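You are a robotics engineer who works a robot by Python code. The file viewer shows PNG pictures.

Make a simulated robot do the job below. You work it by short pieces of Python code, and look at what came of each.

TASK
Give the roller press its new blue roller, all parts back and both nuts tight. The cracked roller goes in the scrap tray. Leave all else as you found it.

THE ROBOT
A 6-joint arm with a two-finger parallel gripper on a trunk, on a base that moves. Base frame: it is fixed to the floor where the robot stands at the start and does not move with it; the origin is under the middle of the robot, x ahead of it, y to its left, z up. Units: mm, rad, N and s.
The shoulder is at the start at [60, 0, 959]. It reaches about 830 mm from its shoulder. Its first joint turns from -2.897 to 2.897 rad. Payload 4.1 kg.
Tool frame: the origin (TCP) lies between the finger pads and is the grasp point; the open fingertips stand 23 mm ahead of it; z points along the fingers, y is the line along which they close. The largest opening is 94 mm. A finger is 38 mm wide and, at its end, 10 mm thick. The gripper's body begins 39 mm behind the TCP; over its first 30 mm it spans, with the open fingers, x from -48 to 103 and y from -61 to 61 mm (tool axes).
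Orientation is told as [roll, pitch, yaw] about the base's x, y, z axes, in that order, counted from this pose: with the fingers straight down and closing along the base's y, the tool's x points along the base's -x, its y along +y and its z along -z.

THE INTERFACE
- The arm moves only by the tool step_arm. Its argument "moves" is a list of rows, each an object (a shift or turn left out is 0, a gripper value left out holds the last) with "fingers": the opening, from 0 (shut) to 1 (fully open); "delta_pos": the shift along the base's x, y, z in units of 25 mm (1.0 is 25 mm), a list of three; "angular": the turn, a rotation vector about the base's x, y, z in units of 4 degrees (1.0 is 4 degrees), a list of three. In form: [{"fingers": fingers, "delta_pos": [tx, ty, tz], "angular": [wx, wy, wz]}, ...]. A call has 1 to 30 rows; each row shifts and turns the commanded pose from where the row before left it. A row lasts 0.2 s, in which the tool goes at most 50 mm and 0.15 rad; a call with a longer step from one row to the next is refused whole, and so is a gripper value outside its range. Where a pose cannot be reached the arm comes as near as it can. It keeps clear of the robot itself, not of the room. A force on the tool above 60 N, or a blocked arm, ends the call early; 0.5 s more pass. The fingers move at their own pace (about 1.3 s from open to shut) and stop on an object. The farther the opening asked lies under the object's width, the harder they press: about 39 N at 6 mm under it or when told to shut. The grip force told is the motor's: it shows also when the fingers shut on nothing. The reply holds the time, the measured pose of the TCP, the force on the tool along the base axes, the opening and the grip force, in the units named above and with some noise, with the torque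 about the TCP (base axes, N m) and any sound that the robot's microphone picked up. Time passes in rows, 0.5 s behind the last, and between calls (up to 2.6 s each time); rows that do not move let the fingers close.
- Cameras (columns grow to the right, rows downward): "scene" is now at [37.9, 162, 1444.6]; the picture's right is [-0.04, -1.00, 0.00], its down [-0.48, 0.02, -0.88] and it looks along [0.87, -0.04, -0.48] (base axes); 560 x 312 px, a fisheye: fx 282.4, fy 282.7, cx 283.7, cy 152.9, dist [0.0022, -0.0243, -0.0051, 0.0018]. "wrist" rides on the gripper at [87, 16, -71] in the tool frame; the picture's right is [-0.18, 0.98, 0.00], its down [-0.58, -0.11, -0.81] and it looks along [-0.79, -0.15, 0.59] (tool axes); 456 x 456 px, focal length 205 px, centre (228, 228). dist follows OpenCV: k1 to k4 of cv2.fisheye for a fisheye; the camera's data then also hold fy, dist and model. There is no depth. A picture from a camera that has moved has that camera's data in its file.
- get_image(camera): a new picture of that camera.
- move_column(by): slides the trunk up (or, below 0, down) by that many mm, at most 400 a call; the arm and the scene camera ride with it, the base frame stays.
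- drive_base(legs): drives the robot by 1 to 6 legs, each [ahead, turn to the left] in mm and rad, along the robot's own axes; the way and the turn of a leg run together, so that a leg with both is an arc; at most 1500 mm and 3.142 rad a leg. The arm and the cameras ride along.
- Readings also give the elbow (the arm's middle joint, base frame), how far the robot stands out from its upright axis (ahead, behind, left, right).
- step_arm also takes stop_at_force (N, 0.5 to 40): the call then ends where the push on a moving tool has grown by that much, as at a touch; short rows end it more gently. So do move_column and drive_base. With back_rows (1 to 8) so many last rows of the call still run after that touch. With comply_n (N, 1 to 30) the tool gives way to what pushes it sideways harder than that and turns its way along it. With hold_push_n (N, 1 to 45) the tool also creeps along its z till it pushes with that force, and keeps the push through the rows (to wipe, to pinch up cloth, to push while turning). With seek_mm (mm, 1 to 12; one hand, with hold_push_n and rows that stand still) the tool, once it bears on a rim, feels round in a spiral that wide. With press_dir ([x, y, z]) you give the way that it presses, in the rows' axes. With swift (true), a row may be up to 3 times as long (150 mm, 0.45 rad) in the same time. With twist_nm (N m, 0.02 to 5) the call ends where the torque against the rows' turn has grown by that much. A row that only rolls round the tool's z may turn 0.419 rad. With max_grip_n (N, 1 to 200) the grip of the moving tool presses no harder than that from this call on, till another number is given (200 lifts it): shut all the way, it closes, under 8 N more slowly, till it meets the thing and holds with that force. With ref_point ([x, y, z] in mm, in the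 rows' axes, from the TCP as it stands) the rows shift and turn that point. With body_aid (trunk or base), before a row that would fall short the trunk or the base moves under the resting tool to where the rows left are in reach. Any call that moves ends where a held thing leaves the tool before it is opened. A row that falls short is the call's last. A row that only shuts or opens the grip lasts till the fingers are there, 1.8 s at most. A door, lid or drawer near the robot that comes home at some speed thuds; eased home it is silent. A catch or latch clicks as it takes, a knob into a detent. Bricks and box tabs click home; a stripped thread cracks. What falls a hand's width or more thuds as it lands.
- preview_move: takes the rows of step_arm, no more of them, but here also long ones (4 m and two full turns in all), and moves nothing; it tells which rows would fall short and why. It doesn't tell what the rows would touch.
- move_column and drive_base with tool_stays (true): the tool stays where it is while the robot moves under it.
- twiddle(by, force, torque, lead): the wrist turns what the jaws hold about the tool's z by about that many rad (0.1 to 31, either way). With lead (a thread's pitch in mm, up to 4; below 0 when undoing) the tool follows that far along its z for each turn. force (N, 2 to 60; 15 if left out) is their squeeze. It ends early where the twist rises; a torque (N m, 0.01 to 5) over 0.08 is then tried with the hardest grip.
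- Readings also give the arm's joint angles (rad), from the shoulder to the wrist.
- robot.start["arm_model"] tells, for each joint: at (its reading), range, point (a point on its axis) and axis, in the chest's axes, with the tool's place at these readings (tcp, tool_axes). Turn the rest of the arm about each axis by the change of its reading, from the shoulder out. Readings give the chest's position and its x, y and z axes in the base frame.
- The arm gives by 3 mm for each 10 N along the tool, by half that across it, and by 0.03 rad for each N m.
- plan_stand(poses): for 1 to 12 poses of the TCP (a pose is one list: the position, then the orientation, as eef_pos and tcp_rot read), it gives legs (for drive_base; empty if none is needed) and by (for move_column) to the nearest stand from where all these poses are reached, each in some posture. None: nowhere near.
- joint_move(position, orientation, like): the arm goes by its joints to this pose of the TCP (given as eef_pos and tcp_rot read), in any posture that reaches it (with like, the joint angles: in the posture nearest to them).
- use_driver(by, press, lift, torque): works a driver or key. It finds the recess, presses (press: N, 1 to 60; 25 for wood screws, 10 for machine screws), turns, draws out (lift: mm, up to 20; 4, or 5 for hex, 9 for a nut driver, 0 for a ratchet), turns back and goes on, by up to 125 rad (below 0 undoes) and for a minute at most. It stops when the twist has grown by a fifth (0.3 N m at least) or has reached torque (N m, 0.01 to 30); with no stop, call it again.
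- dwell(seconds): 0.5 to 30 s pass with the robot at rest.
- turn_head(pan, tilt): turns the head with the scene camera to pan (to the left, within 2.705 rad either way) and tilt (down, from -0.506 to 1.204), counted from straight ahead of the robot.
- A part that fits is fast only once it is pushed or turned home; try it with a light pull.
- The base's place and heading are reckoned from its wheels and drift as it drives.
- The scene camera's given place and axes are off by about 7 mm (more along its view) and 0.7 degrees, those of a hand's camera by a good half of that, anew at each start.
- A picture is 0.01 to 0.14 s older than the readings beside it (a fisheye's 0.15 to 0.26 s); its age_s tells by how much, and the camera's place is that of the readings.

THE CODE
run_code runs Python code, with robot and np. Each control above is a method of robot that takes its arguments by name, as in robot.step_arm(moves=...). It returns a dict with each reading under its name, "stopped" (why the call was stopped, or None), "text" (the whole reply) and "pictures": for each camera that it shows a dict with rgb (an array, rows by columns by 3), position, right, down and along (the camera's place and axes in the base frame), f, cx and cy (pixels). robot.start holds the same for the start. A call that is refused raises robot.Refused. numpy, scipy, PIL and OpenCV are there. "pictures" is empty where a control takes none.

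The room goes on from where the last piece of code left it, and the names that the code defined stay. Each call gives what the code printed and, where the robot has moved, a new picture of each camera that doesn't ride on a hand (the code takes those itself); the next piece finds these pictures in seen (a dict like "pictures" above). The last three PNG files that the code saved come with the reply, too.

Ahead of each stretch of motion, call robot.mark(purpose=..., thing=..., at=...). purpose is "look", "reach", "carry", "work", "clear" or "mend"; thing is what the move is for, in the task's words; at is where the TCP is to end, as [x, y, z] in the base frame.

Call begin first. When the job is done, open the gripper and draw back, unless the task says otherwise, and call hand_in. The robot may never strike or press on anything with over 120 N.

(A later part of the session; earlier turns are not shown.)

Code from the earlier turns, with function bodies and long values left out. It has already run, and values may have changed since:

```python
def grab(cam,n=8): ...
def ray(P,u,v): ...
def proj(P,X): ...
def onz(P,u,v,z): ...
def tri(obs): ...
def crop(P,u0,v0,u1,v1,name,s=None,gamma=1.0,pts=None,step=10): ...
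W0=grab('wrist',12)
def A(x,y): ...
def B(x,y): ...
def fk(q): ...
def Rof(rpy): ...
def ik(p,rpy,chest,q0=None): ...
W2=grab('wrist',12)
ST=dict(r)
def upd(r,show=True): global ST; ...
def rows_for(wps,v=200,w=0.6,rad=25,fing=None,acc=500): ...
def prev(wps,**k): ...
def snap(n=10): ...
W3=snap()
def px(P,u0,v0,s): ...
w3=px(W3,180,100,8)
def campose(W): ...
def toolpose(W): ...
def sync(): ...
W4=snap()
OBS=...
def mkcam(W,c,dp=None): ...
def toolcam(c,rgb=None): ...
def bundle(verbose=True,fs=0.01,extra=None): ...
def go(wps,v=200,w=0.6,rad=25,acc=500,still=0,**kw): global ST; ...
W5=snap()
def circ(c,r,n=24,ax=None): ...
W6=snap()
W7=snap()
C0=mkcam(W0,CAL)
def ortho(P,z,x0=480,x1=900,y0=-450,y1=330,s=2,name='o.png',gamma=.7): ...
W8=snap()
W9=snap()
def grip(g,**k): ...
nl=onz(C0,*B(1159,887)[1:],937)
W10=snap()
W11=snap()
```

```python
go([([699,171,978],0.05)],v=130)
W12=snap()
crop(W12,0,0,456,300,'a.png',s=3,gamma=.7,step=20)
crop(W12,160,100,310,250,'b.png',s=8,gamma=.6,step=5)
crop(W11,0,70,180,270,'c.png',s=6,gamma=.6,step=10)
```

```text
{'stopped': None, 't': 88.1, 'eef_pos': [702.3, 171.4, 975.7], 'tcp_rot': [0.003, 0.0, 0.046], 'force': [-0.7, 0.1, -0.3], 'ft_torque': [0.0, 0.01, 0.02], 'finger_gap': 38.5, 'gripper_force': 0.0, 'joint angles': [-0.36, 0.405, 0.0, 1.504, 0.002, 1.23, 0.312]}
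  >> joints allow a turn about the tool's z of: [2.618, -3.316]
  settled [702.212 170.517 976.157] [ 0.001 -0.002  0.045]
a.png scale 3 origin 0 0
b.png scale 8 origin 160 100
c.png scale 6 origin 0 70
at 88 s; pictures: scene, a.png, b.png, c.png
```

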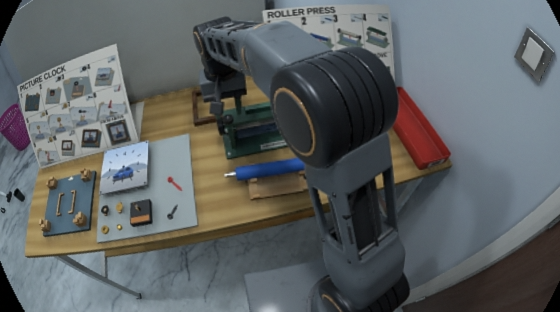

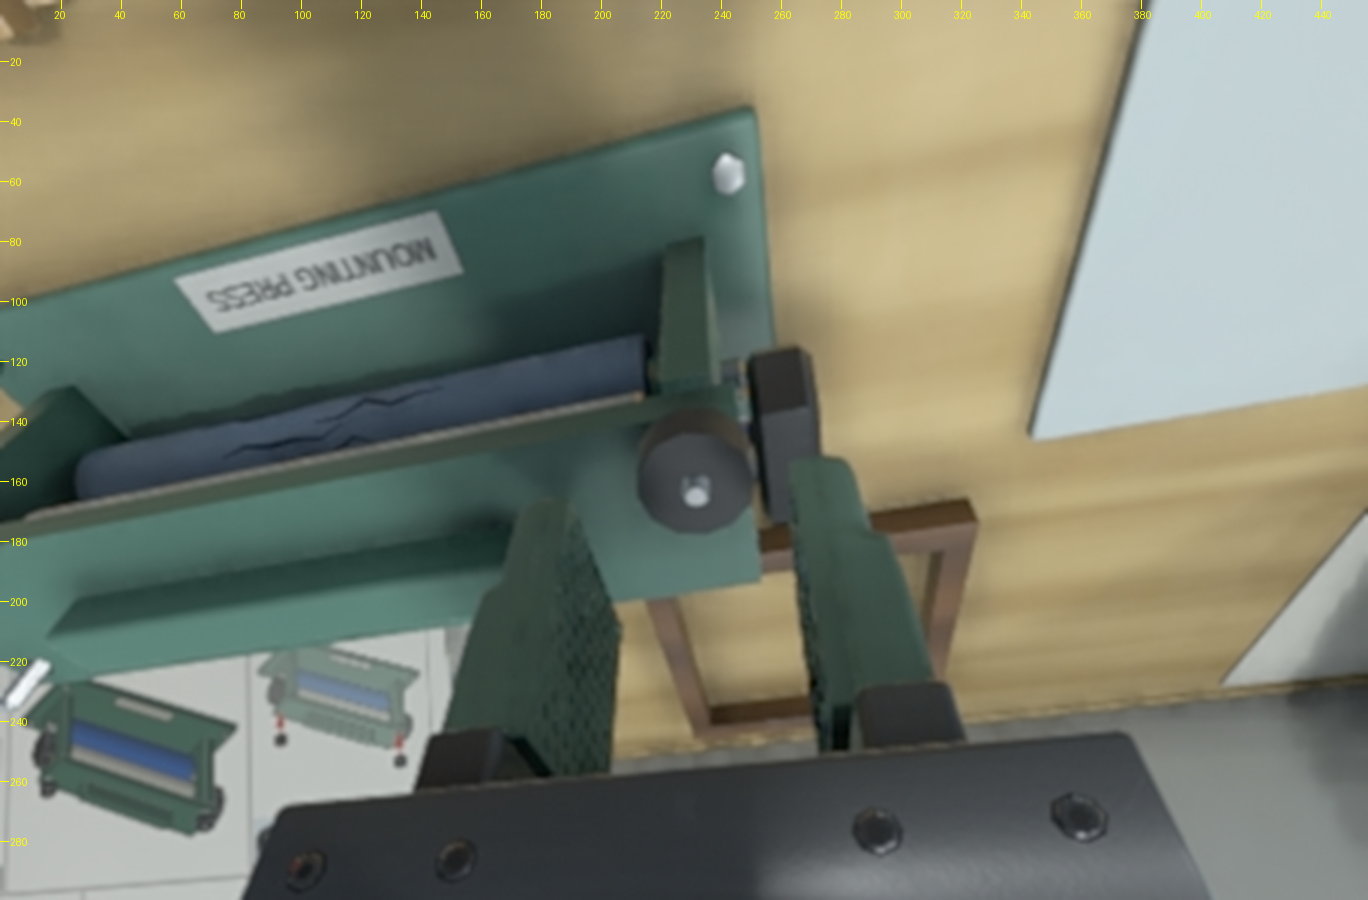

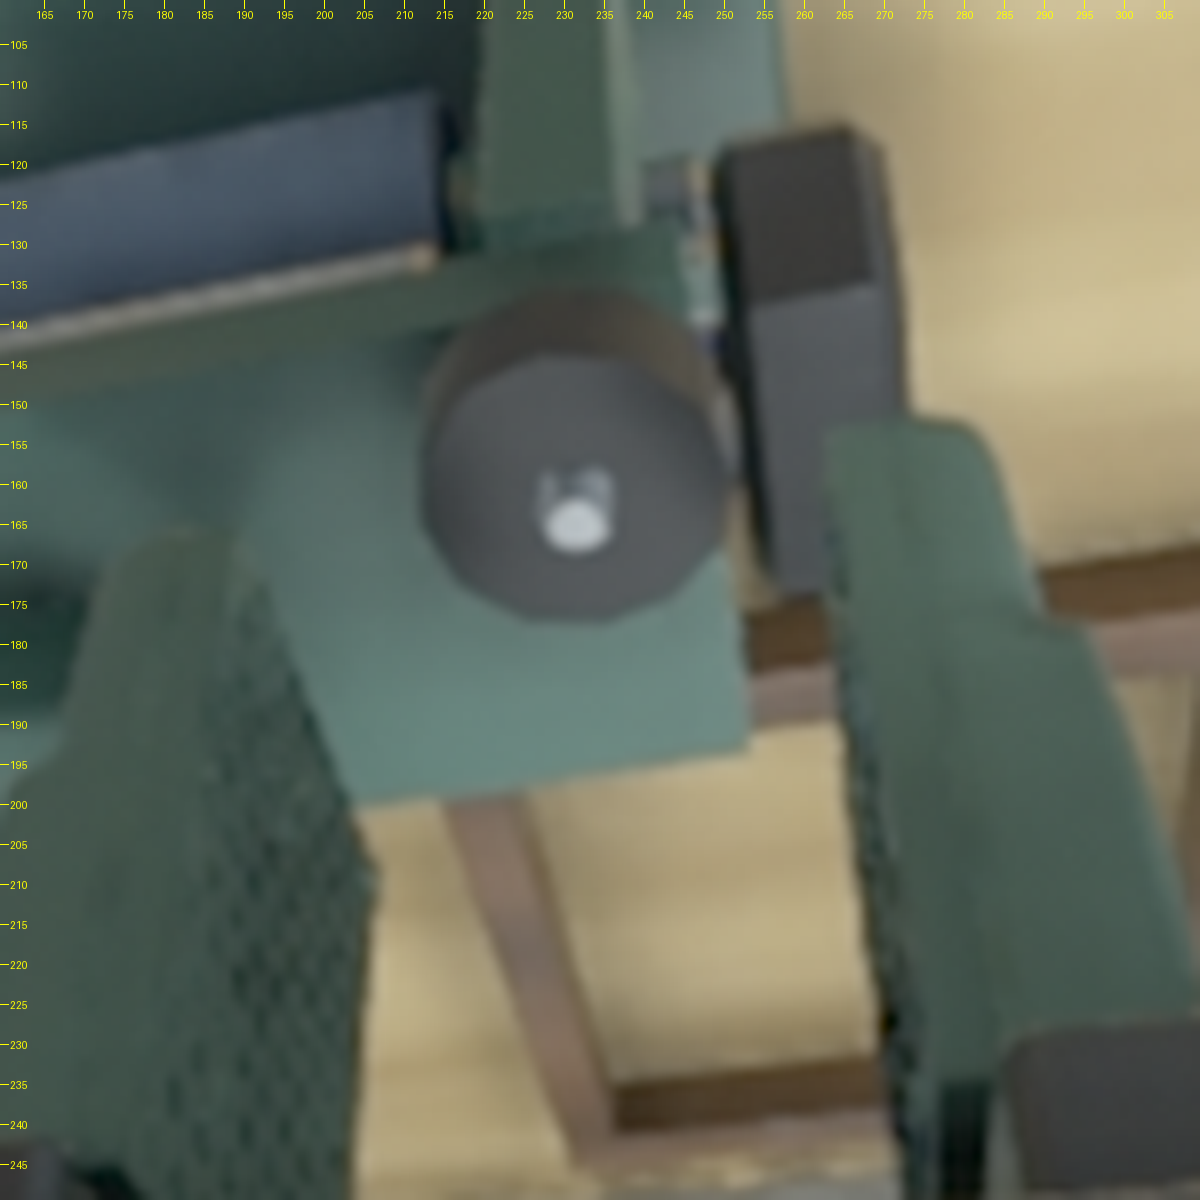

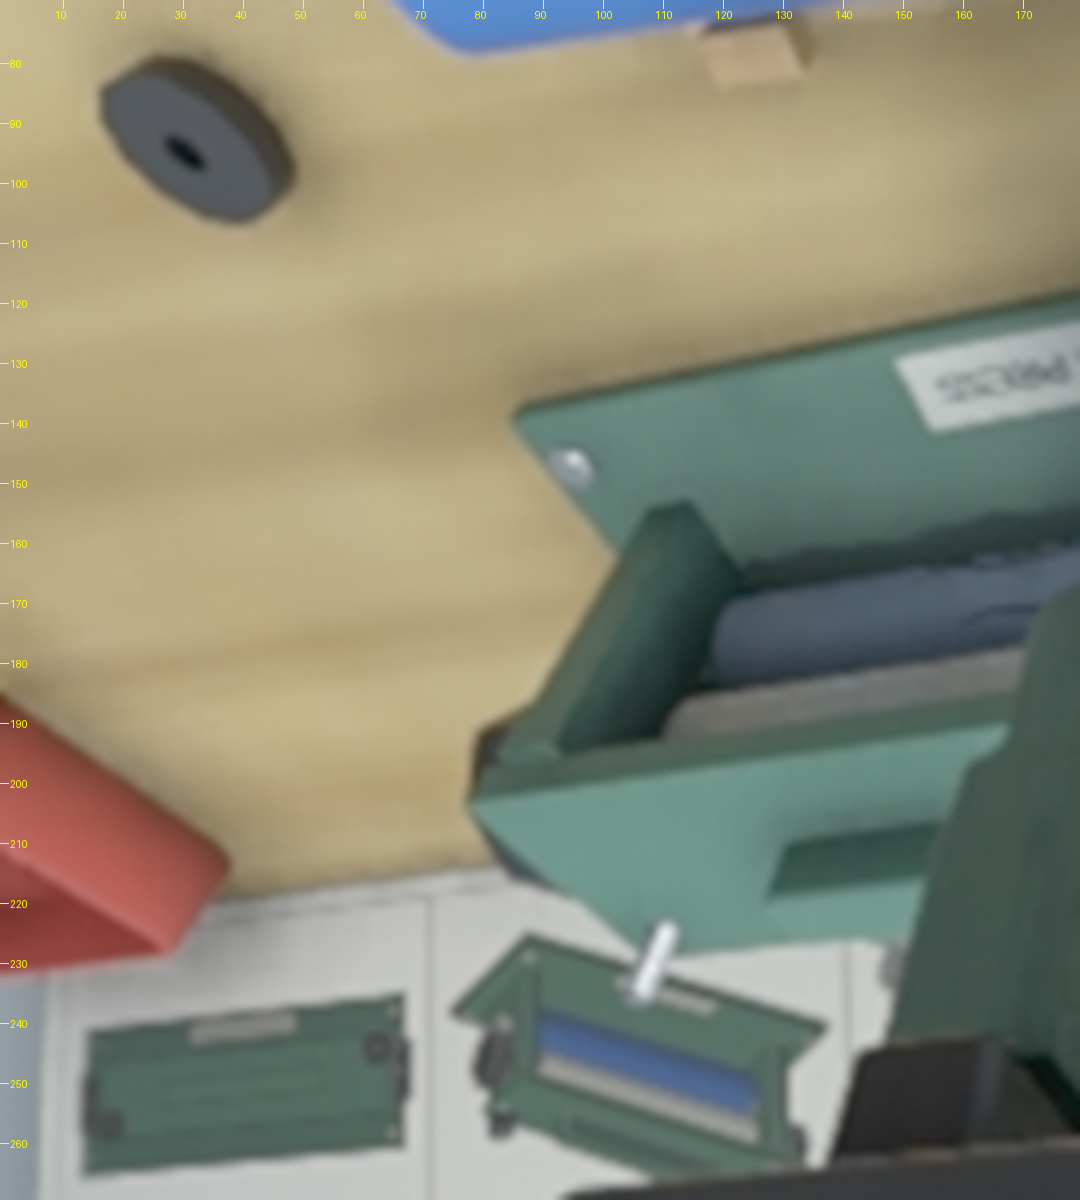

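```python
w7f=px(W7,0,0,3);w8f=px(W8,0,0,3);w11f=px(W11,0,0,3);w11=px(W11,0,70,6);w12f=px(W12,0,0,3);w12=px(W12,160,100,8);w10=px(W10,150,110,5)
def add(**k):
    for n,o in k.items(): OBS.setdefault(n,[]).extend(o if isinstance(o,list) else [o])
add(lab1=[w11f(466,426),w12f(216,334),w8f(1089,686)],lab3=[w11f(446,389),w12f(173,279),w8f(1109,649)],lab2=[w11f(657,346),w12f(437,210)],lab4=[w11f(666,387),w12f(464,272)],
    screwR=w11(573,467),plateFR=w11(467,803),upr=[w11(692,500),w12f(76,384)],screwL=[w11f(876,327),w12f(728,173)],crack=[w12f(369,398),w8f(1319,793)],
    sp1=w11(403,993),sp2=w11(87,1031),sp3=w11(81,1179),sp4=w11(528,932),sp5=w11(449,1014),sp6=[w11(830,1027),w12f(239,725)],
    sn1=[w12f(281,739)],sn2=[w12f(400,761),w3(753,990),w7f(50,320)],mat=[w11f(1083,505),w12f(1031,440)],
    plateBR=[px(W7,190,150,12)(521,47)],nut1=[w10(408,441),w11(186,154)],screwBR=w7f(659,213),uprL=[w11f(848,366),w12f(701,236)])
OBS.pop('plateBR');OBS.pop('screwBR')
def extra(X,c):
    z=[X[k][2] for k in ('lab1','lab2','lab3','lab4')]
    return np.r_[(np.array(z)-np.mean(z))/.1,(X['screwL'][2]-X['screwR'][2])/.2]
CAL,PTS=bundle(extra=extra)
C12=mkcam(W12,CAL);nl=onz(C12,*w12(575,493)[1:],PTS['nutR'][2]);print(nl)
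print('plate BR',onz(mkcam(W7,CAL),*px(W7,190,150,12)(521,47)[1:],PTS['plateFR'][2]),'BL',onz(C12,*w12(751,752)[1:],PTS['plateFR'][2]))
crop(C12,190,120,280,200,'b.png',s=12,gamma=.45,step=5,pts=circ(nl,12.3))
```

```text
cost 39.81064538381044 273 136 cal [-3.262 -2.571  0.148] [ 1.512 -3.877  0.284  2.6  ] [-1.129  0.783  0.013] sd [0.799 0.277 0.94 ] [2.206 1.588 1.382 4.108]
nutR [748.9 -55.7 934.2] [1.3 0.3 1.6]
screwR [688.7 -74.4 831.4] [0.5 0.4 1.3]
corner [678.6 -83.6 824.9] [0.8 0.5 1.8]
plateFR [705.2 -69.9 920.2] [0.6 0.3 1.1]
lab1 [692.1  10.8 830.4] [0.5 0.3 0.9]
lab2 [670.3 100.3 830.4] [0.5 0.4 0.9]
lab3 [675.4   9.4 830.3] [0.5 0.4 0.9]
lab4 [686.5 101.6 830.4] [0.6 0.4 0.9]
sn1 [851.4 -56.2 888.5] [1.  0.5 1.2]
sa1 [847.1 -56.6 880.8] [2.4 0.5 2.2]
studR [751.8 -56.2 935.5] [1.8 0.3 2.1]
sp1 [ 843.9 -235.2  858.5] [1.5 1.3 1.6]
sp2 [ 852.3 -367.1  857.4] [2.8 4.3 2.7]
sp3 [ 872.  -356.9  905.2] [3.4 4.7 2.5]
sp4 [ 834.4 -189.8  844.4] [1.4 1.  1.6]
sp5 [ 847.2 -218.3  865.4] [1.5 1.2 1.6]
sp6 [848.9 -81.3 880.2] [1.  0.5 1.2]
upr [700.7 -52.6 830.3] [0.5 0.4 1.1]
crack [706.3  67.5 861. ] [0.5 0.4 1. ]
screwL [673.5 185.2 831.5] [0.7 0.5 1.3]
sn2 [855.7   9.1 903.4] [0.5 0.5 0.9]
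mat [769.4 292.3 834.4] [5.1 3.8 6.7]
nut1 [ 618.9 -100.7  833.9] [0.7 0.4 1.1]
uprL [686.9 175.8 832.4] [1.1 0.5 2.6]
[699.603 171.501 934.204]
plate BR [756.208 -65.162 920.246] BL [744.543 184.847 920.246]
b.png scale 12 origin 190 120
at 88 s; pictures: b.png
```

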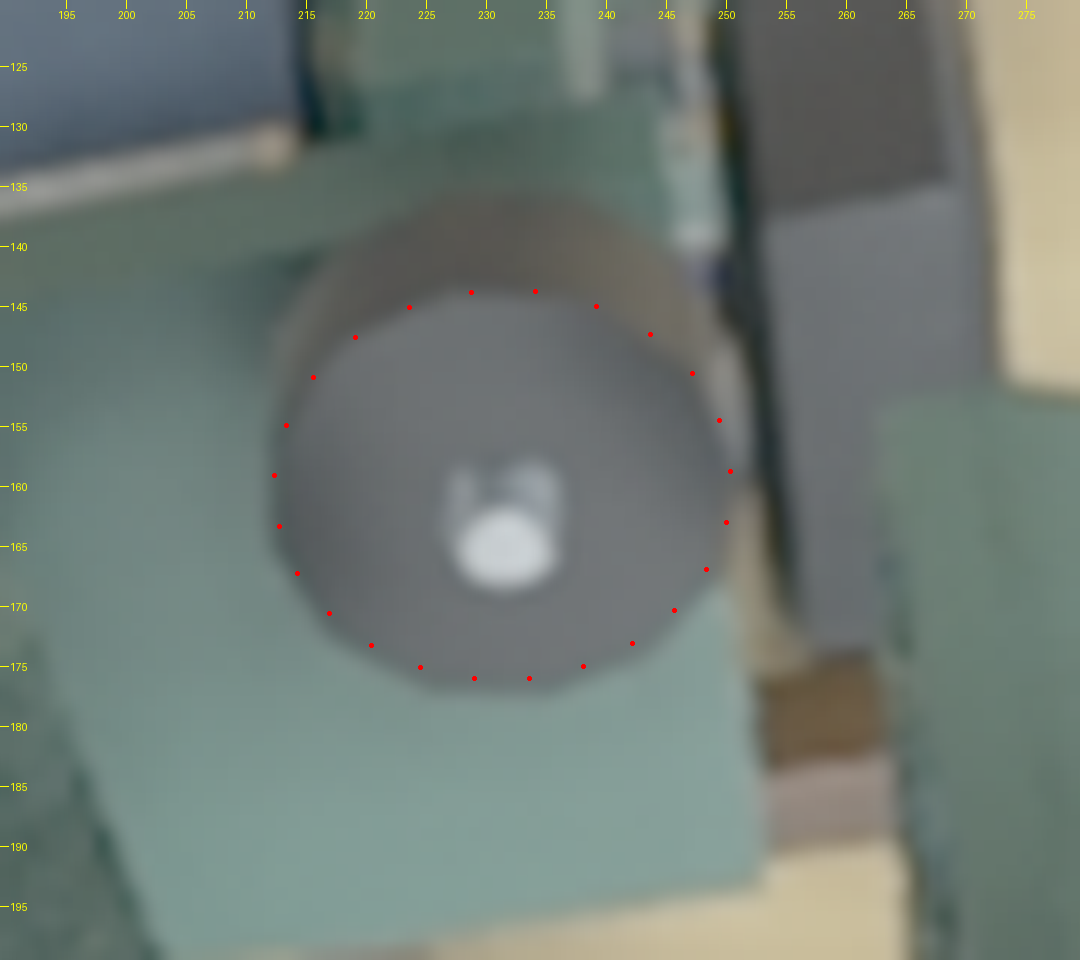

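```python
CMD=(np.array([701.1,170.3,976.3]),np.array([0.006,0,0.05]))
def go(wps,v=200,w=0.6,rad=25,acc=500,still=0,mix=0.5,**kw):
    global ST,CMD
    p,e=sync()
    if CMD is not None: p=mix*p+(1-mix)*CMD[0];e=mix*e+(1-mix)*CMD[1]
    ST=dict(ST);ST['eef_pos']=p;ST['tcp_rot']=e
    rows=rows_for(wps,v,w,rad,acc=acc)+[{'delta_pos':[0,0,0]}]*still
    assert len(rows)<=30,len(rows)
    r=upd(robot.step_arm(moves=rows,**kw));print('  settled',*sync())
    ee=e
    for wp in wps:
        if wp[1] is not None: ee=np.array([0,0,wp[1]]) if np.isscalar(wp[1]) else np.array(wp[1],float)
    CMD=None if (r['stopped'] or any(k in kw for k in ('comply_n','hold_push_n'))) else (np.array(wps[-1][0],float),ee)
    return r
go([([699.8,171.5,946.5],0.05,33)],v=50,stop_at_force=5)
W13=snap()
crop(mkcam(W13,CAL),160,120,310,250,'b.png',s=8,gamma=.5,step=5,pts=circ(nl,12.3))
```

```text
{'stopped': None, 't': 89.7, 'eef_pos': [700.0, 171.8, 946.3], 'tcp_rot': [0.002, 0.0, 0.055], 'force': [0.9, -0.7, 0.2], 'ft_torque': [-0.01, 0.0, 0.01], 'finger_gap': 32.3, 'gripper_force': 0.1, 'joint angles': [-0.361, 0.428, 0.0, 1.562, 0.002, 1.15, 0.307]}
  >> joints allow a turn about the tool's z of: [2.618, -3.316]
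  settled [700.348 170.906 947.494] [0.003 0.001 0.056]
b.png scale 8 origin 160 120
at 90 s; pictures: scene, b.png
```

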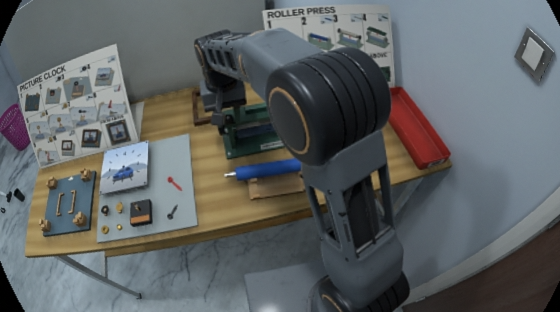

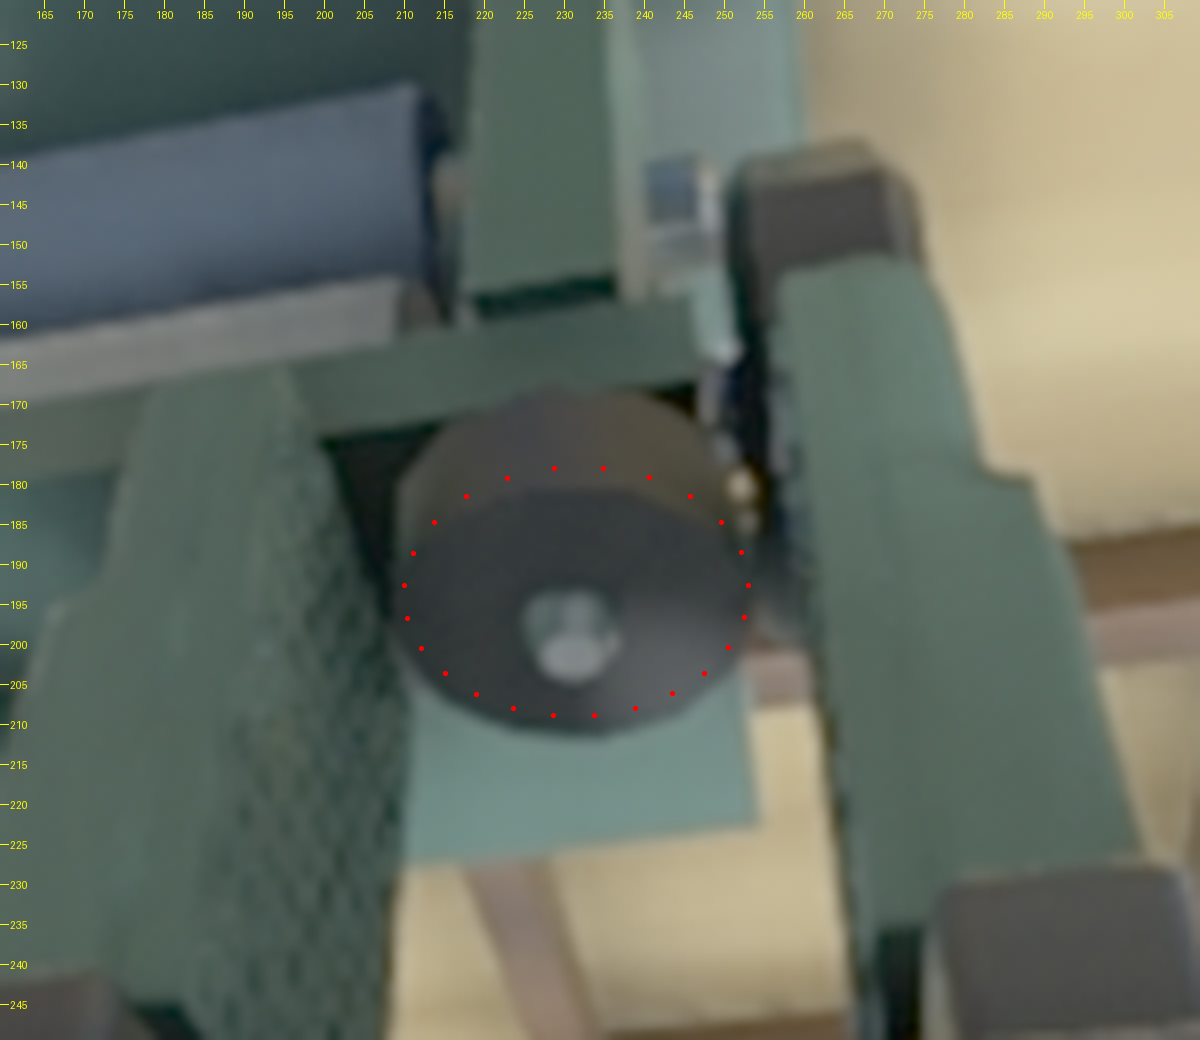

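```python
campose_tool=toolpose
W0['tcp']=np.array(robot.start['eef_pos']);W0['rpy']=np.zeros(3)
w13=px(W13,160,120,8)
add(nutL=[w12(575,495),w13(573,620)],studL=[w12(577,526),w13(573,658)],plateBL=[w12(751,752),w13(761,827)])
_=bundle(False,extra=extra)
for W in (W2,W3,W4,W5,W6,W7,W8,W9,W10,W11,W12,W13): print(Rof(W['rpy']).T@(campose_tool(W)[0]-W['tcp']),1000*(campose_tool(W)[1]-W['rpy']))
def toolpose(W): return W['tcp'],W['rpy']
CAL,PTS=bundle(extra=extra)
```

```text
cost 40.433569726872 291 151 cal [-3.243 -2.56   0.164] [ 1.401 -3.914  0.266  3.041] [-1.134  0.773  0.016] sd [0.799 0.278 0.94 ] [2.199 1.601 1.379 4.097]
[-0.224  0.352  0.13 ] [ 1.987 -0.037 -0.733]
[-1.108 -0.447 -0.941] [ 2.471 -0.798  2.112]
[-0.383 -1.264  1.098] [0.416 0.243 0.307]
[-0.285  0.423  0.523] [-0.373 -0.636 -0.703]
[-1.053  1.127 -0.725] [ 2.34  -0.239  0.101]
[ 0.233 -1.131  0.023] [2.537 0.674 2.514]
[ 0.644 -0.128 -1.695] [-0.097  0.323 -0.125]
[ 0.121 -0.51   0.491] [ 1.071  0.104 -0.676]
[ 0.126 -0.505  0.498] [ 1.042  0.187 -0.594]
[ 0.779 -0.214 -1.213] [ 1.465  0.817 -2.154]
[ 0.129 -0.876 -0.46 ] [-2.244 -1.96  -0.55 ]
[-0.298 -0.91  -1.196] [1.456 0.556 0.778]
cost 42.055498727912564 291 151 cal [-3.808 -2.475  0.87 ] [-1.217 -5.241 -1.08  -7.107] [-1.075  0.816 -0.042] sd [0.735 0.276 0.946] [2.192 1.548 1.402 3.666]
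nutR [748.6 -55.7 934.4] [1.2 0.3 1.6]
screwR [688.3 -74.8 830.9] [0.5 0.4 1.3]
corner [678.1 -84.  824.6] [0.8 0.5 1.8]
plateFR [704.9 -70.1 920.1] [0.6 0.3 1.1]
lab1 [691.7  10.8 829.7] [0.5 0.3 1. ]
lab2 [670.  100.4 829.6] [0.5 0.4 1. ]
lab3 [675.    9.3 829.6] [0.5 0.4 1. ]
lab4 [686.2 101.8 829.7] [0.6 0.4 1. ]
sn1 [851.  -56.3 889.2] [0.9 0.5 1.2]
sa1 [846.3 -56.7 881.7] [2.4 0.5 2.2]
studR [751.9 -56.3 935.3] [1.9 0.3 2.2]
sp1 [ 843.4 -236.4  859.6] [1.4 1.3 1.6]
sp2 [ 854.1 -373.   856.8] [3.1 4.9 3. ]
sp3 [ 874.  -362.5  905.5] [3.6 5.1 2.6]
sp4 [ 834.  -190.8  845.3] [1.4 1.  1.7]
sp5 [ 846.8 -219.4  866.5] [1.5 1.2 1.6]
sp6 [848.5 -81.5 880.9] [0.9 0.5 1.2]
upr [700.3 -52.9 829.9] [0.5 0.4 1.1]
crack [706.   67.8 860.3] [0.5 0.4 1. ]
screwL [673.1 185.7 830.9] [0.6 0.4 1.3]
sn2 [855.6   9.  903.4] [0.5 0.5 1. ]
mat [771.6 295.2 830.2] [5.  3.8 6.6]
nut1 [ 618.6 -100.1  834.7] [0.6 0.4 1.1]
uprL [687.  176.3 830.4] [1.1 0.4 2.6]
nutL [698.8 172.3 935.3] [2.2 0.4 2.6]
studL [699.6 172.3 938.2] [2.1 0.4 2.5]
plateBL [743.4 185.6 921. ] [3.4 0.4 3.1]
at 90 s; pictures: none, as the robot has not moved
```

```python
def toolpose(W):
    p,e=campose_tool(W)
    if 'tcp' not in W: return p,e
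    return (p+W['tcp'])/2,(e+W['rpy'])/2
LAST=ST
def sync():
    p,e=campose_tool(robot.get_image(camera='wrist')['pictures']['wrist'])
    return .4*p+.6*np.array(ST['eef_pos']),.4*e+.6*np.array(ST['tcp_rot'])
robot.mark(purpose='work',thing='left nut',at=[700,171.8,955])
r=upd(robot.twiddle(by=-31,force=15,torque=0.8,lead=-1.25));print(sync());CMD=None
W14=snap()
crop(W14,0,0,456,300,'a.png',s=3,gamma=.7,step=20)
crop(mkcam(W14,CAL),190,150,280,230,'b.png',s=12,gamma=.45,step=5,pts=circ([699.5,172,934.5],12.3))
```

```text
{'stopped': 'it has come off its thread and is still held', 't': 152.0, 'eef_pos': [700.8, 172.3, 957.2], 'tcp_rot': [0.005, -0.008, 3.022], 'force': [0.1, 0.2, -0.4], 'ft_torque': [-0.03, 0.0, 0.03], 'finger_gap': 24.8, 'gripper_force': 14.2, 'joint angles': [-0.365, 0.419, 0.0, 1.541, 0.002, 1.189, -2.656]}
  >> fingers rolled: -28.1
  >> strokes: 10
  >> stopped: it has come off its thread and is still held
(array([700.004, 172.438, 957.838]), array([ 0.004, -0.008,  3.022]))
a.png scale 3 origin 0 0
b.png scale 12 origin 190 150
at 152 s; pictures: scene, a.png, b.png
```

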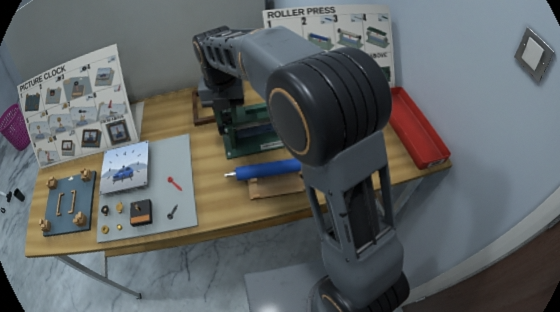

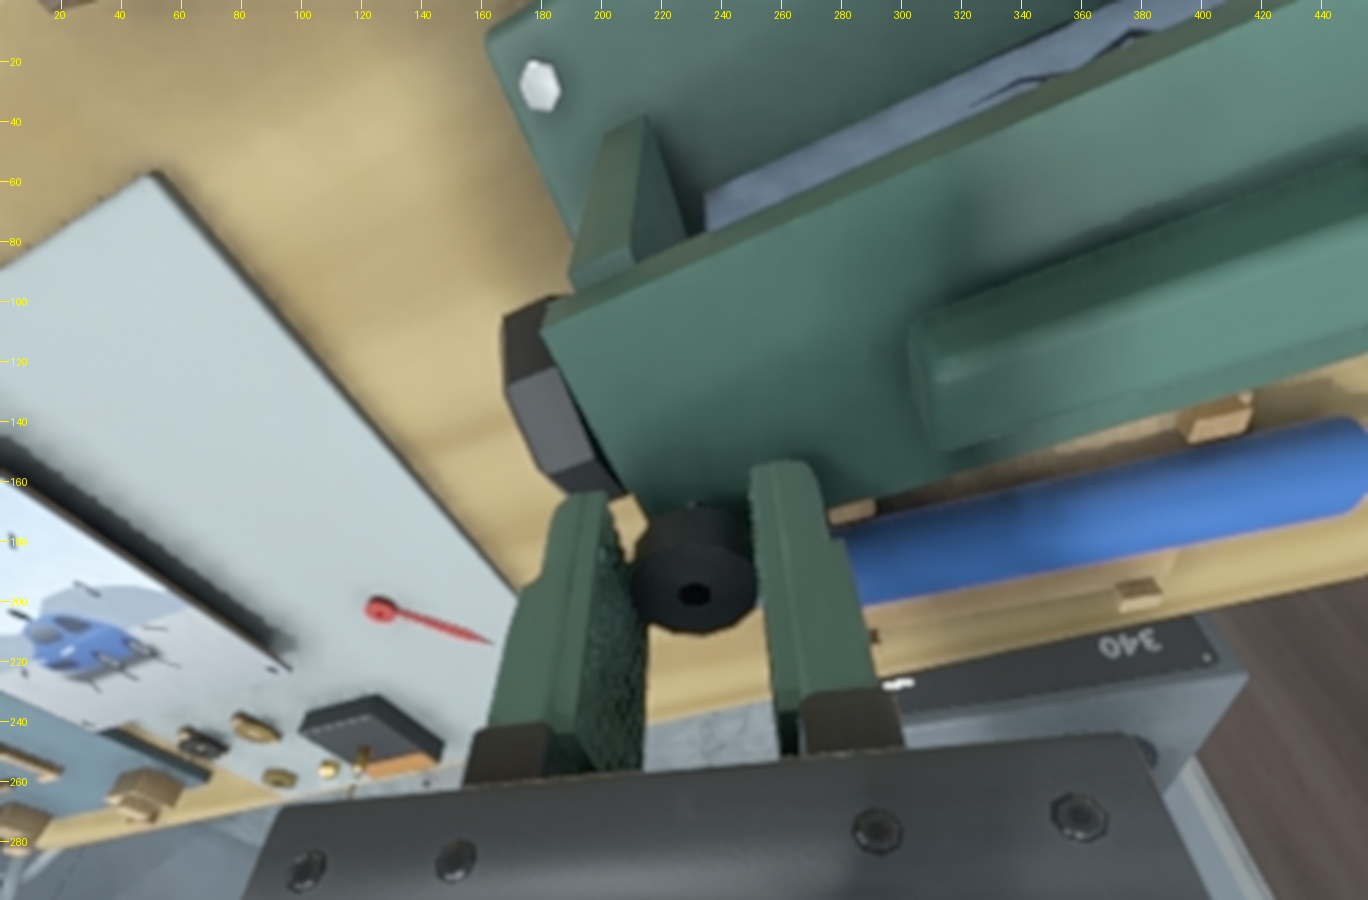

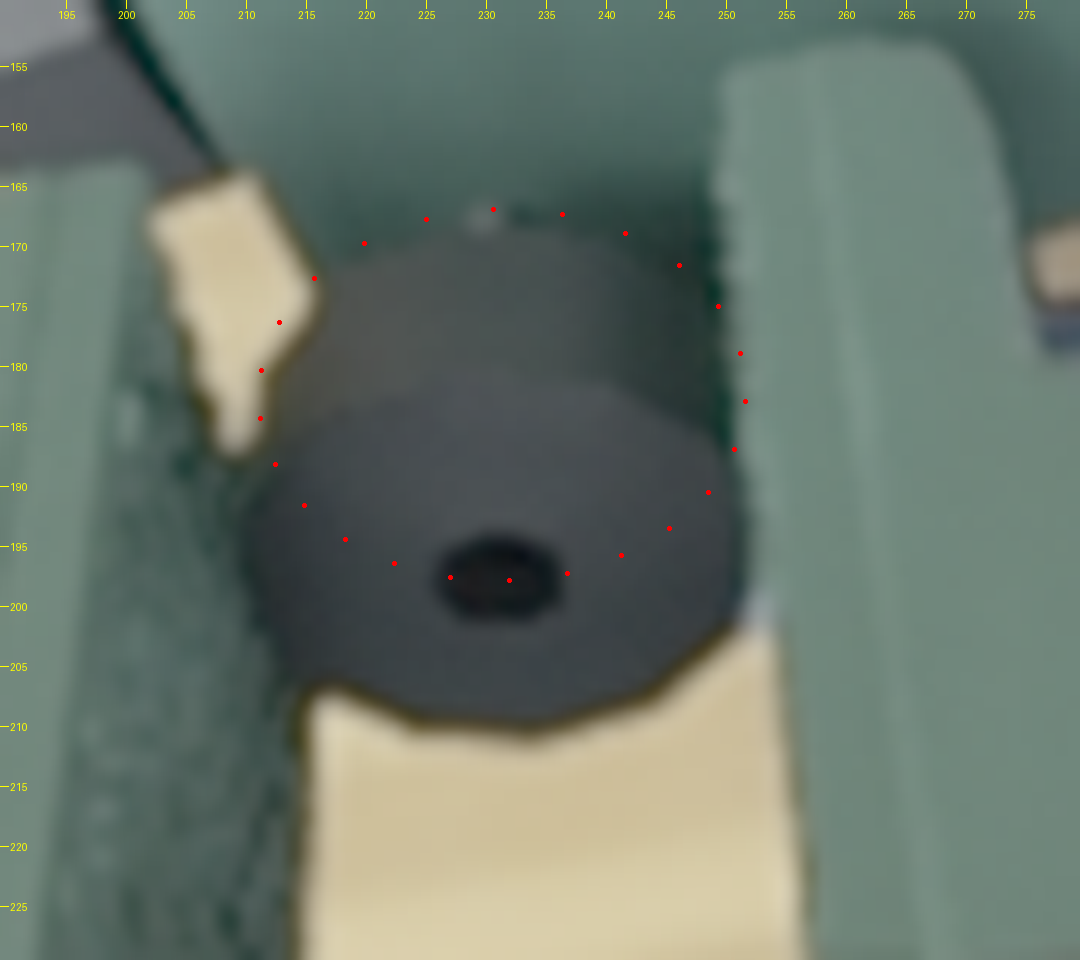

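```python
robot.mark(purpose='carry',thing='left nut',at=[553,238,846])
go([([700.3,172.3,994],3.02),([558,238,975],2.0),([553,238,858],1.63)],v=160,w=0.7,rad=14)
go([([553,238,842],1.63)],v=14,stop_at_force=2.5)
W15=snap();NUT2=toolpose(W15)
crop(W15,0,0,456,300,'a.png',s=3,gamma=.7,step=20)
```

```text
{'stopped': None, 't': 155.2, 'eef_pos': [551.8, 235.7, 858.2], 'tcp_rot': [0.0, -0.002, 1.63], 'force': [0.0, 0.0, -0.2], 'ft_torque': [-0.04, -0.01, 0.0], 'finger_gap': 24.7, 'gripper_force': 37.4, 'joint angles': [-0.658, 0.29, 0.0, 2.066, 0.003, 0.784, -0.974]}
  >> joints allow a turn about the tool's z of: [3.84, -1.92]
  settled [553.059 236.383 858.724] [-0.    -0.003  1.63 ]
{'stopped': "stopped in row 6: the force on the tool changed by as much as was asked; the commanded pose now lies on the row's line, as far along as the tool got", 't': 157.0, 'eef_pos': [551.7, 236.8, 846.1], 'tcp_rot': [-0.002, -0.002, 1.632], 'force': [-0.2, 0.0, -0.2], 'ft_torque': [0.02, -0.03, -0.02], 'finger_gap': 24.7, 'gripper_force': 37.5, 'joint angles': [-0.66, 0.312, 0.0, 2.079, 0.003, 0.749, -0.972]}
  >> joints allow a turn about the tool's z of: [3.84, -1.92]
  >> stopped in row 6: the force on the tool changed by as much as was asked; the commanded pose now lies on the row's line, as far along as the tool got
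  settled [552.05  237.487 845.831] [-0.001 -0.003  1.632]
a.png scale 3 origin 0 0
at 157 s; pictures: scene, a.png
```

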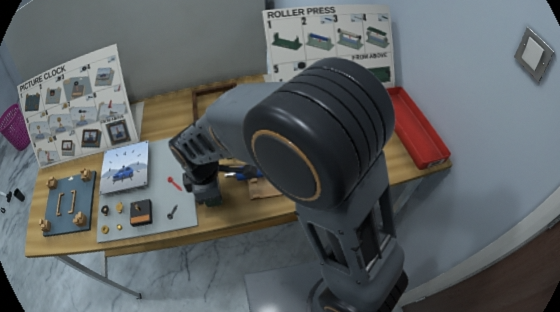

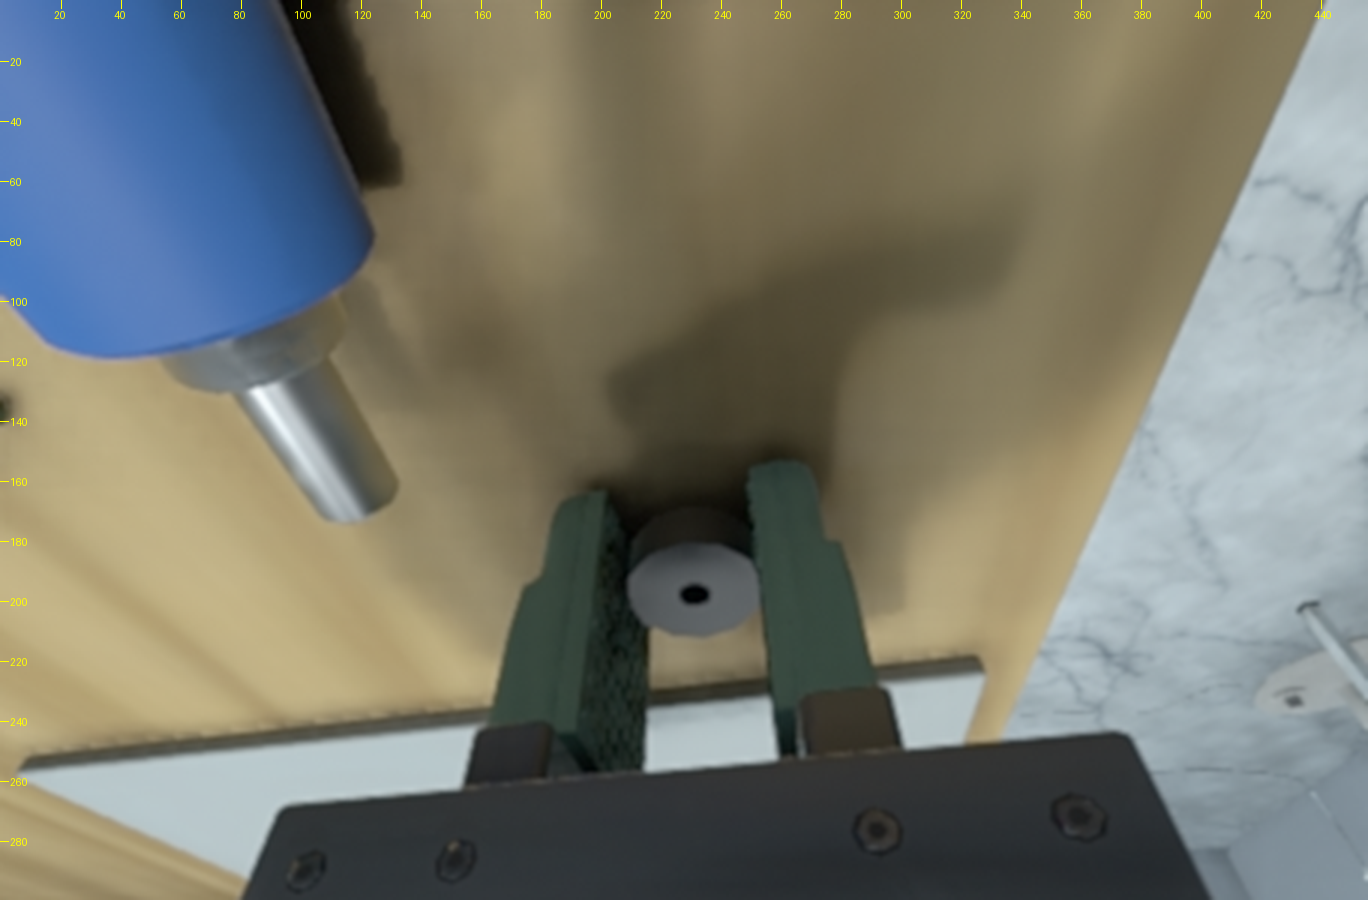

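```python
robot.mark(purpose='clear',thing='left nut',at=[552,237,846])
grip(38)
W16=snap()
PY=0.0585;PC=np.array([724.3,58.2]);YAW=np.pi/2+PY
robot.mark(purpose='reach',thing='top plate',at=[724.3,58.2,945])
go([([552,237,985],1.63),([724.3,58.2,1005],YAW,40),([724.3,58.2,985],YAW)],v=220,rad=50)
W17=snap()
crop(W17,0,0,456,300,'a.png',s=3,gamma=.7,step=20)
crop(W17,160,130,310,270,'b.png',s=8,gamma=.7,step=5)
```

```text
{'stopped': None, 't': 157.7, 'eef_pos': [551.6, 236.9, 846.0], 'tcp_rot': [-0.002, -0.002, 1.632], 'force': [0.0, 0.6, -0.2], 'ft_torque': [-0.04, 0.01, 0.01], 'finger_gap': 38.0, 'gripper_force': 0.0, 'joint angles': [-0.661, 0.312, 0.0, 2.079, 0.003, 0.747, -0.972]}
  >> mean force: [-0.31, -0.07, 0.09]
  >> joints allow a turn about the tool's z of: [3.84, -1.92]
{'stopped': None, 't': 160.4, 'eef_pos': [722.5, 57.3, 983.6], 'tcp_rot': [0.0, 0.005, 1.622], 'force': [0.9, 0.3, -0.4], 'ft_torque': [0.0, -0.02, -0.03], 'finger_gap': 40.6, 'gripper_force': 0.1, 'joint angles': [-0.122, 0.377, 0.0, 1.52, -0.005, 1.244, -1.499]}
  >> joints allow a turn about the tool's z of: [4.363, -1.396]
  settled [722.68   56.919 983.601] [-0.     0.005  1.623]
a.png scale 3 origin 0 0
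b.png scale 8 origin 160 130
at 160 s; pictures: scene, a.png, b.png
```

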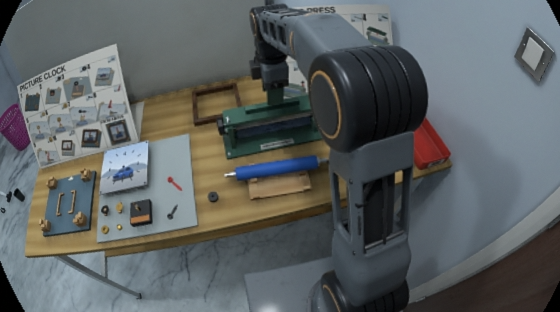

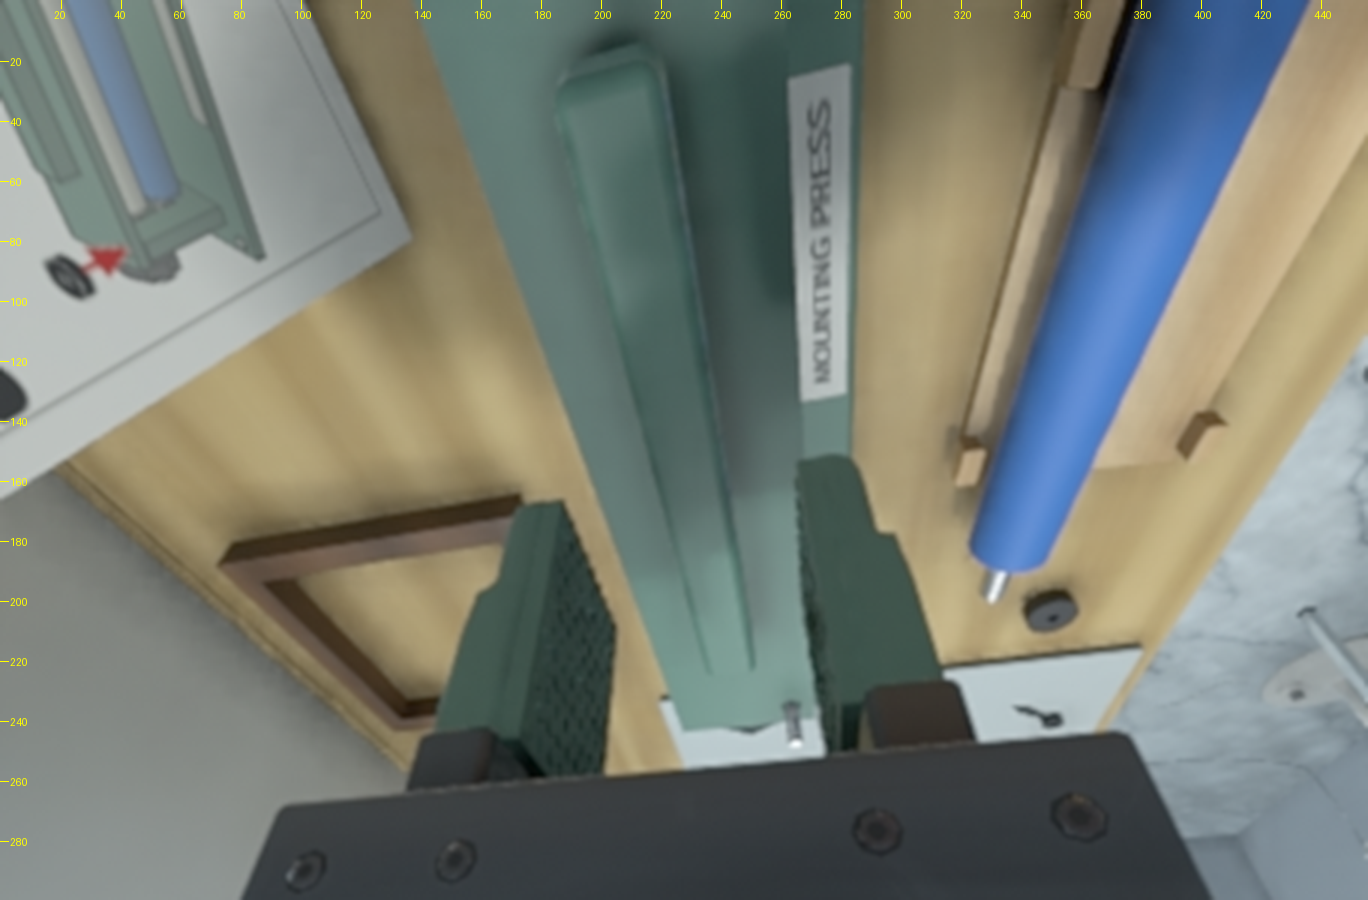

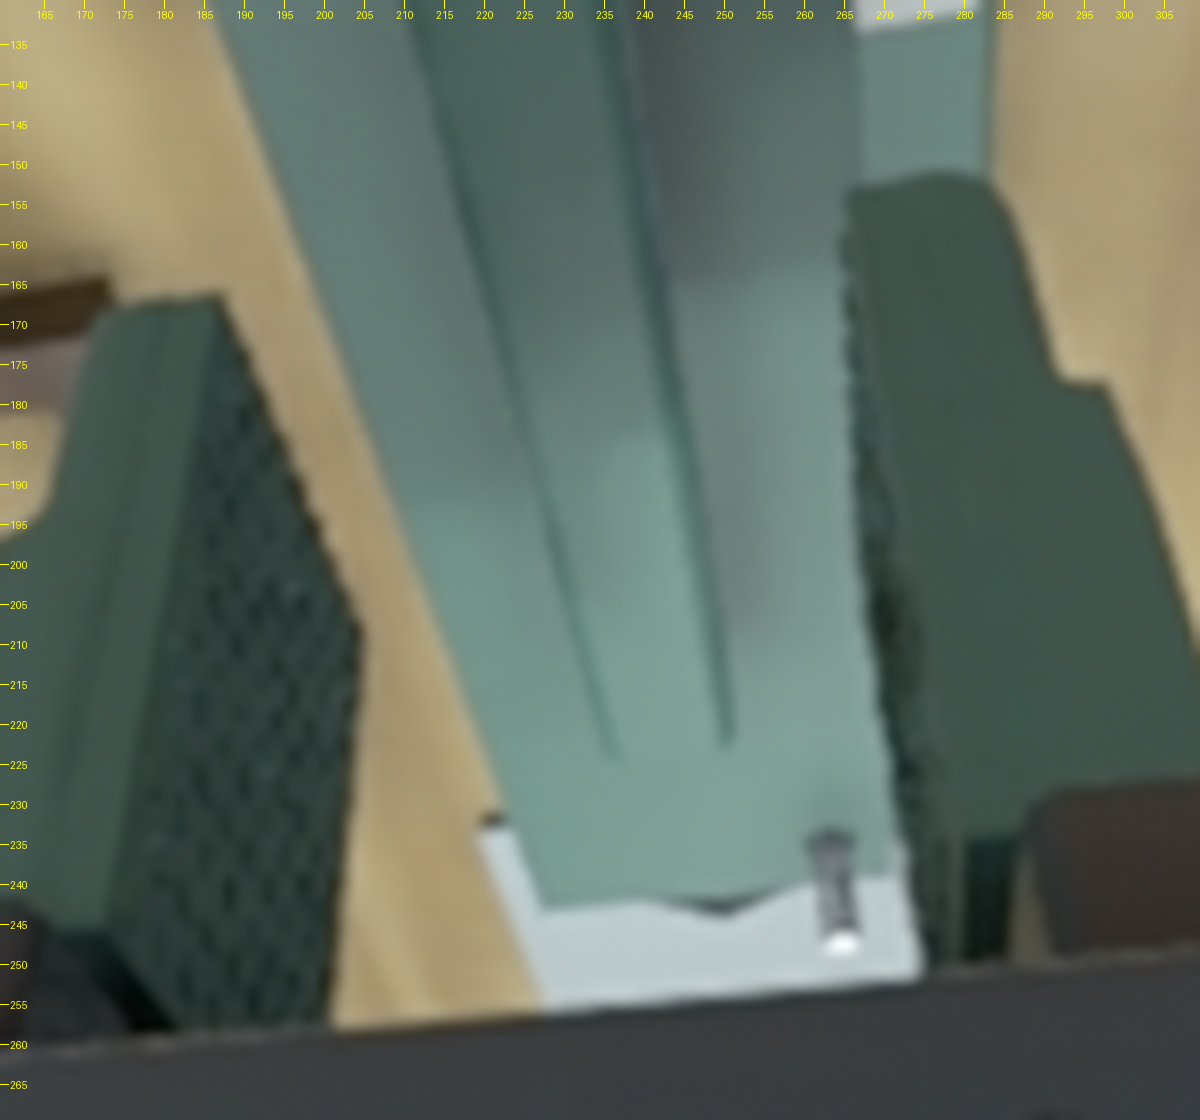

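```python
w14f=px(W14,0,0,3);w17f=px(W17,0,0,3);w17=px(W17,160,130,8);w15f=px(W15,0,0,3)
add(plateBL=[w14f(540,333),w17(543,909)],studL=w17(842,942),lab1=w17f(787,78),lab3=w17f(851,63),lab2=w17f(846,395),mat=[w14f(149,176),w17(477,830)],sn2=w17f(69,277),nut2=[w15f(694,594),w17f(1052,617)])
OBS['lab1'].pop()
CAL,PTS=bundle(extra=extra)
def PP(a,b,z,c=None,y=None):
    c=PC if c is None else c;y=PY if y is None else y
    return np.array([c[0]+a*np.cos(y)-b*np.sin(y),c[1]+a*np.sin(y)+b*np.cos(y),z])
def line(a,b,n=12): return [a+(b-a)*t for t in np.linspace(0,1,n)]
def rect(ha,hb,z,**k):
    c=[PP(-ha,-hb,z,**k),PP(ha,-hb,z,**k),PP(ha,hb,z,**k),PP(-ha,hb,z,**k)]
    return sum([line(c[i],c[(i+1)%4],6 if i%2==0 else 25) for i in range(4)],[])
def toP(X): d=np.array(X[:2])-PC;return np.array([d[0]*np.cos(PY)+d[1]*np.sin(PY),-d[0]*np.sin(PY)+d[1]*np.cos(PY),X[2]])
for k in PTS: print(k,toP(PTS[k]).round(1),end='; ')
mp=rect(26.5,126,920.3)+rect(8,60,934)+rect(8,60,920.3)
crop(mkcam(W17,CAL),120,0,340,260,'a.png',s=5,gamma=.7,pts=mp)
crop(mkcam(W14,CAL),150,0,456,220,'b.png',s=4,gamma=.7,pts=mp)
crop(mkcam(W5,CAL),150,0,456,220,'c.png',s=4,gamma=.7,pts=mp)
```

```text
cost 43.83207799474671 329 172 cal [-2.419 -2.402 -0.351] [-1.032 -3.531  0.171 -0.984] [-0.866  1.095  0.043] sd [0.582 0.238 0.849] [1.713 1.265 1.036 3.416]
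nutR [747.9 -55.4 935.3] [1.2 0.3 1.5]
screwR [688.  -74.2 832. ] [0.4 0.3 1.2]
corner [677.9 -83.4 825.6] [0.7 0.4 1.7]
plateFR [704.4 -69.7 921. ] [0.4 0.3 1. ]
lab1 [691.3  11.2 830.9] [0.3 0.3 0.8]
lab2 [669.5 100.7 830.9] [0.3 0.3 0.8]
lab3 [674.7  10.  830.9] [0.3 0.3 0.8]
lab4 [685.8 102.1 830.9] [0.4 0.3 0.8]
sn1 [850.8 -55.8 889.7] [0.9 0.4 1.1]
sa1 [846.1 -56.2 882.3] [2.3 0.4 2.1]
studR [751.  -55.9 936.4] [1.8 0.3 2.1]
sp1 [ 843.3 -235.4  859.7] [1.4 1.2 1.5]
sp2 [ 852.8 -369.3  857.8] [2.8 4.5 2.8]
sp3 [ 872.6 -359.2  906.1] [3.4 4.7 2.5]
sp4 [ 833.9 -189.9  845.6] [1.3 1.  1.6]
sp5 [ 846.7 -218.4  866.6] [1.4 1.1 1.5]
sp6 [848.3 -81.  881.4] [0.9 0.5 1.1]
upr [700.  -52.3 830.8] [0.4 0.3 1. ]
crack [705.5  68.1 861.7] [0.3 0.3 0.9]
screwL [672.7 185.7 832. ] [0.5 0.4 1.2]
sn2 [856.2   8.9 903.6] [0.4 0.4 0.9]
mat [774.4 297.4 827.1] [0.5 0.8 1.2]
nut1 [ 618.3 -100.3  834.7] [0.5 0.4 1. ]
uprL [686.5 176.4 832. ] [1.  0.4 2.5]
nutL [697.8 172.2 936.7] [1.6 0.3 2.1]
studL [698.9 172.1 939.1] [0.5 0.3 0.9]
plateBL [742.9 185.5 922. ] [0.3 0.3 0.8]
nut2 [552.1 238.6 832.9] [0.4 1.3 1.4]
nutR [  17.  -114.8  935.3]; screwR [ -44. -130.  832.]; corner [ -54.6 -138.6  825.6]; plateFR [ -27.4 -126.5  921. ]; lab1 [-35.7 -44.9 830.9]; lab2 [-52.2  45.7 830.9]; lab3 [-52.3 -45.3 830.9]; lab4 [-35.9  46.  830.9]; sn1 [ 119.6 -121.2  889.7]; sa1 [ 114.9 -121.4  882.3]; studR [  20.  -115.5  936.4]; sp1 [ 101.7 -300.1  859.7]; sp2 [ 103.3 -434.3  857.8]; sp3 [ 123.6 -425.4  906.1]; sp4 [  94.9 -254.1  845.6]; sp5 [ 106.  -283.3  866.6]; sp6 [ 115.7 -146.2  881.4]; upr [ -30.7 -108.9  830.8]; crack [-18.2  10.9 861.7]; screwL [-44.1 130.3 832. ]; sn2 [128.8 -56.9 903.6]; mat [ 64.  235.8 827.1]; nut1 [-115.1 -152.   834.7]; uprL [-30.9 120.2 832. ]; nutL [-19.8 115.4 936.7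]; studL [-18.6 115.2 939.1]; plateBL [ 26. 126. 922.]; nut2 [-161.3  190.1  832.9]; a.png scale 5 origin 120 0
b.png scale 4 origin 150 0
c.png scale 4 origin 150 0
at 160 s; pictures: a.png, b.png, c.png
```

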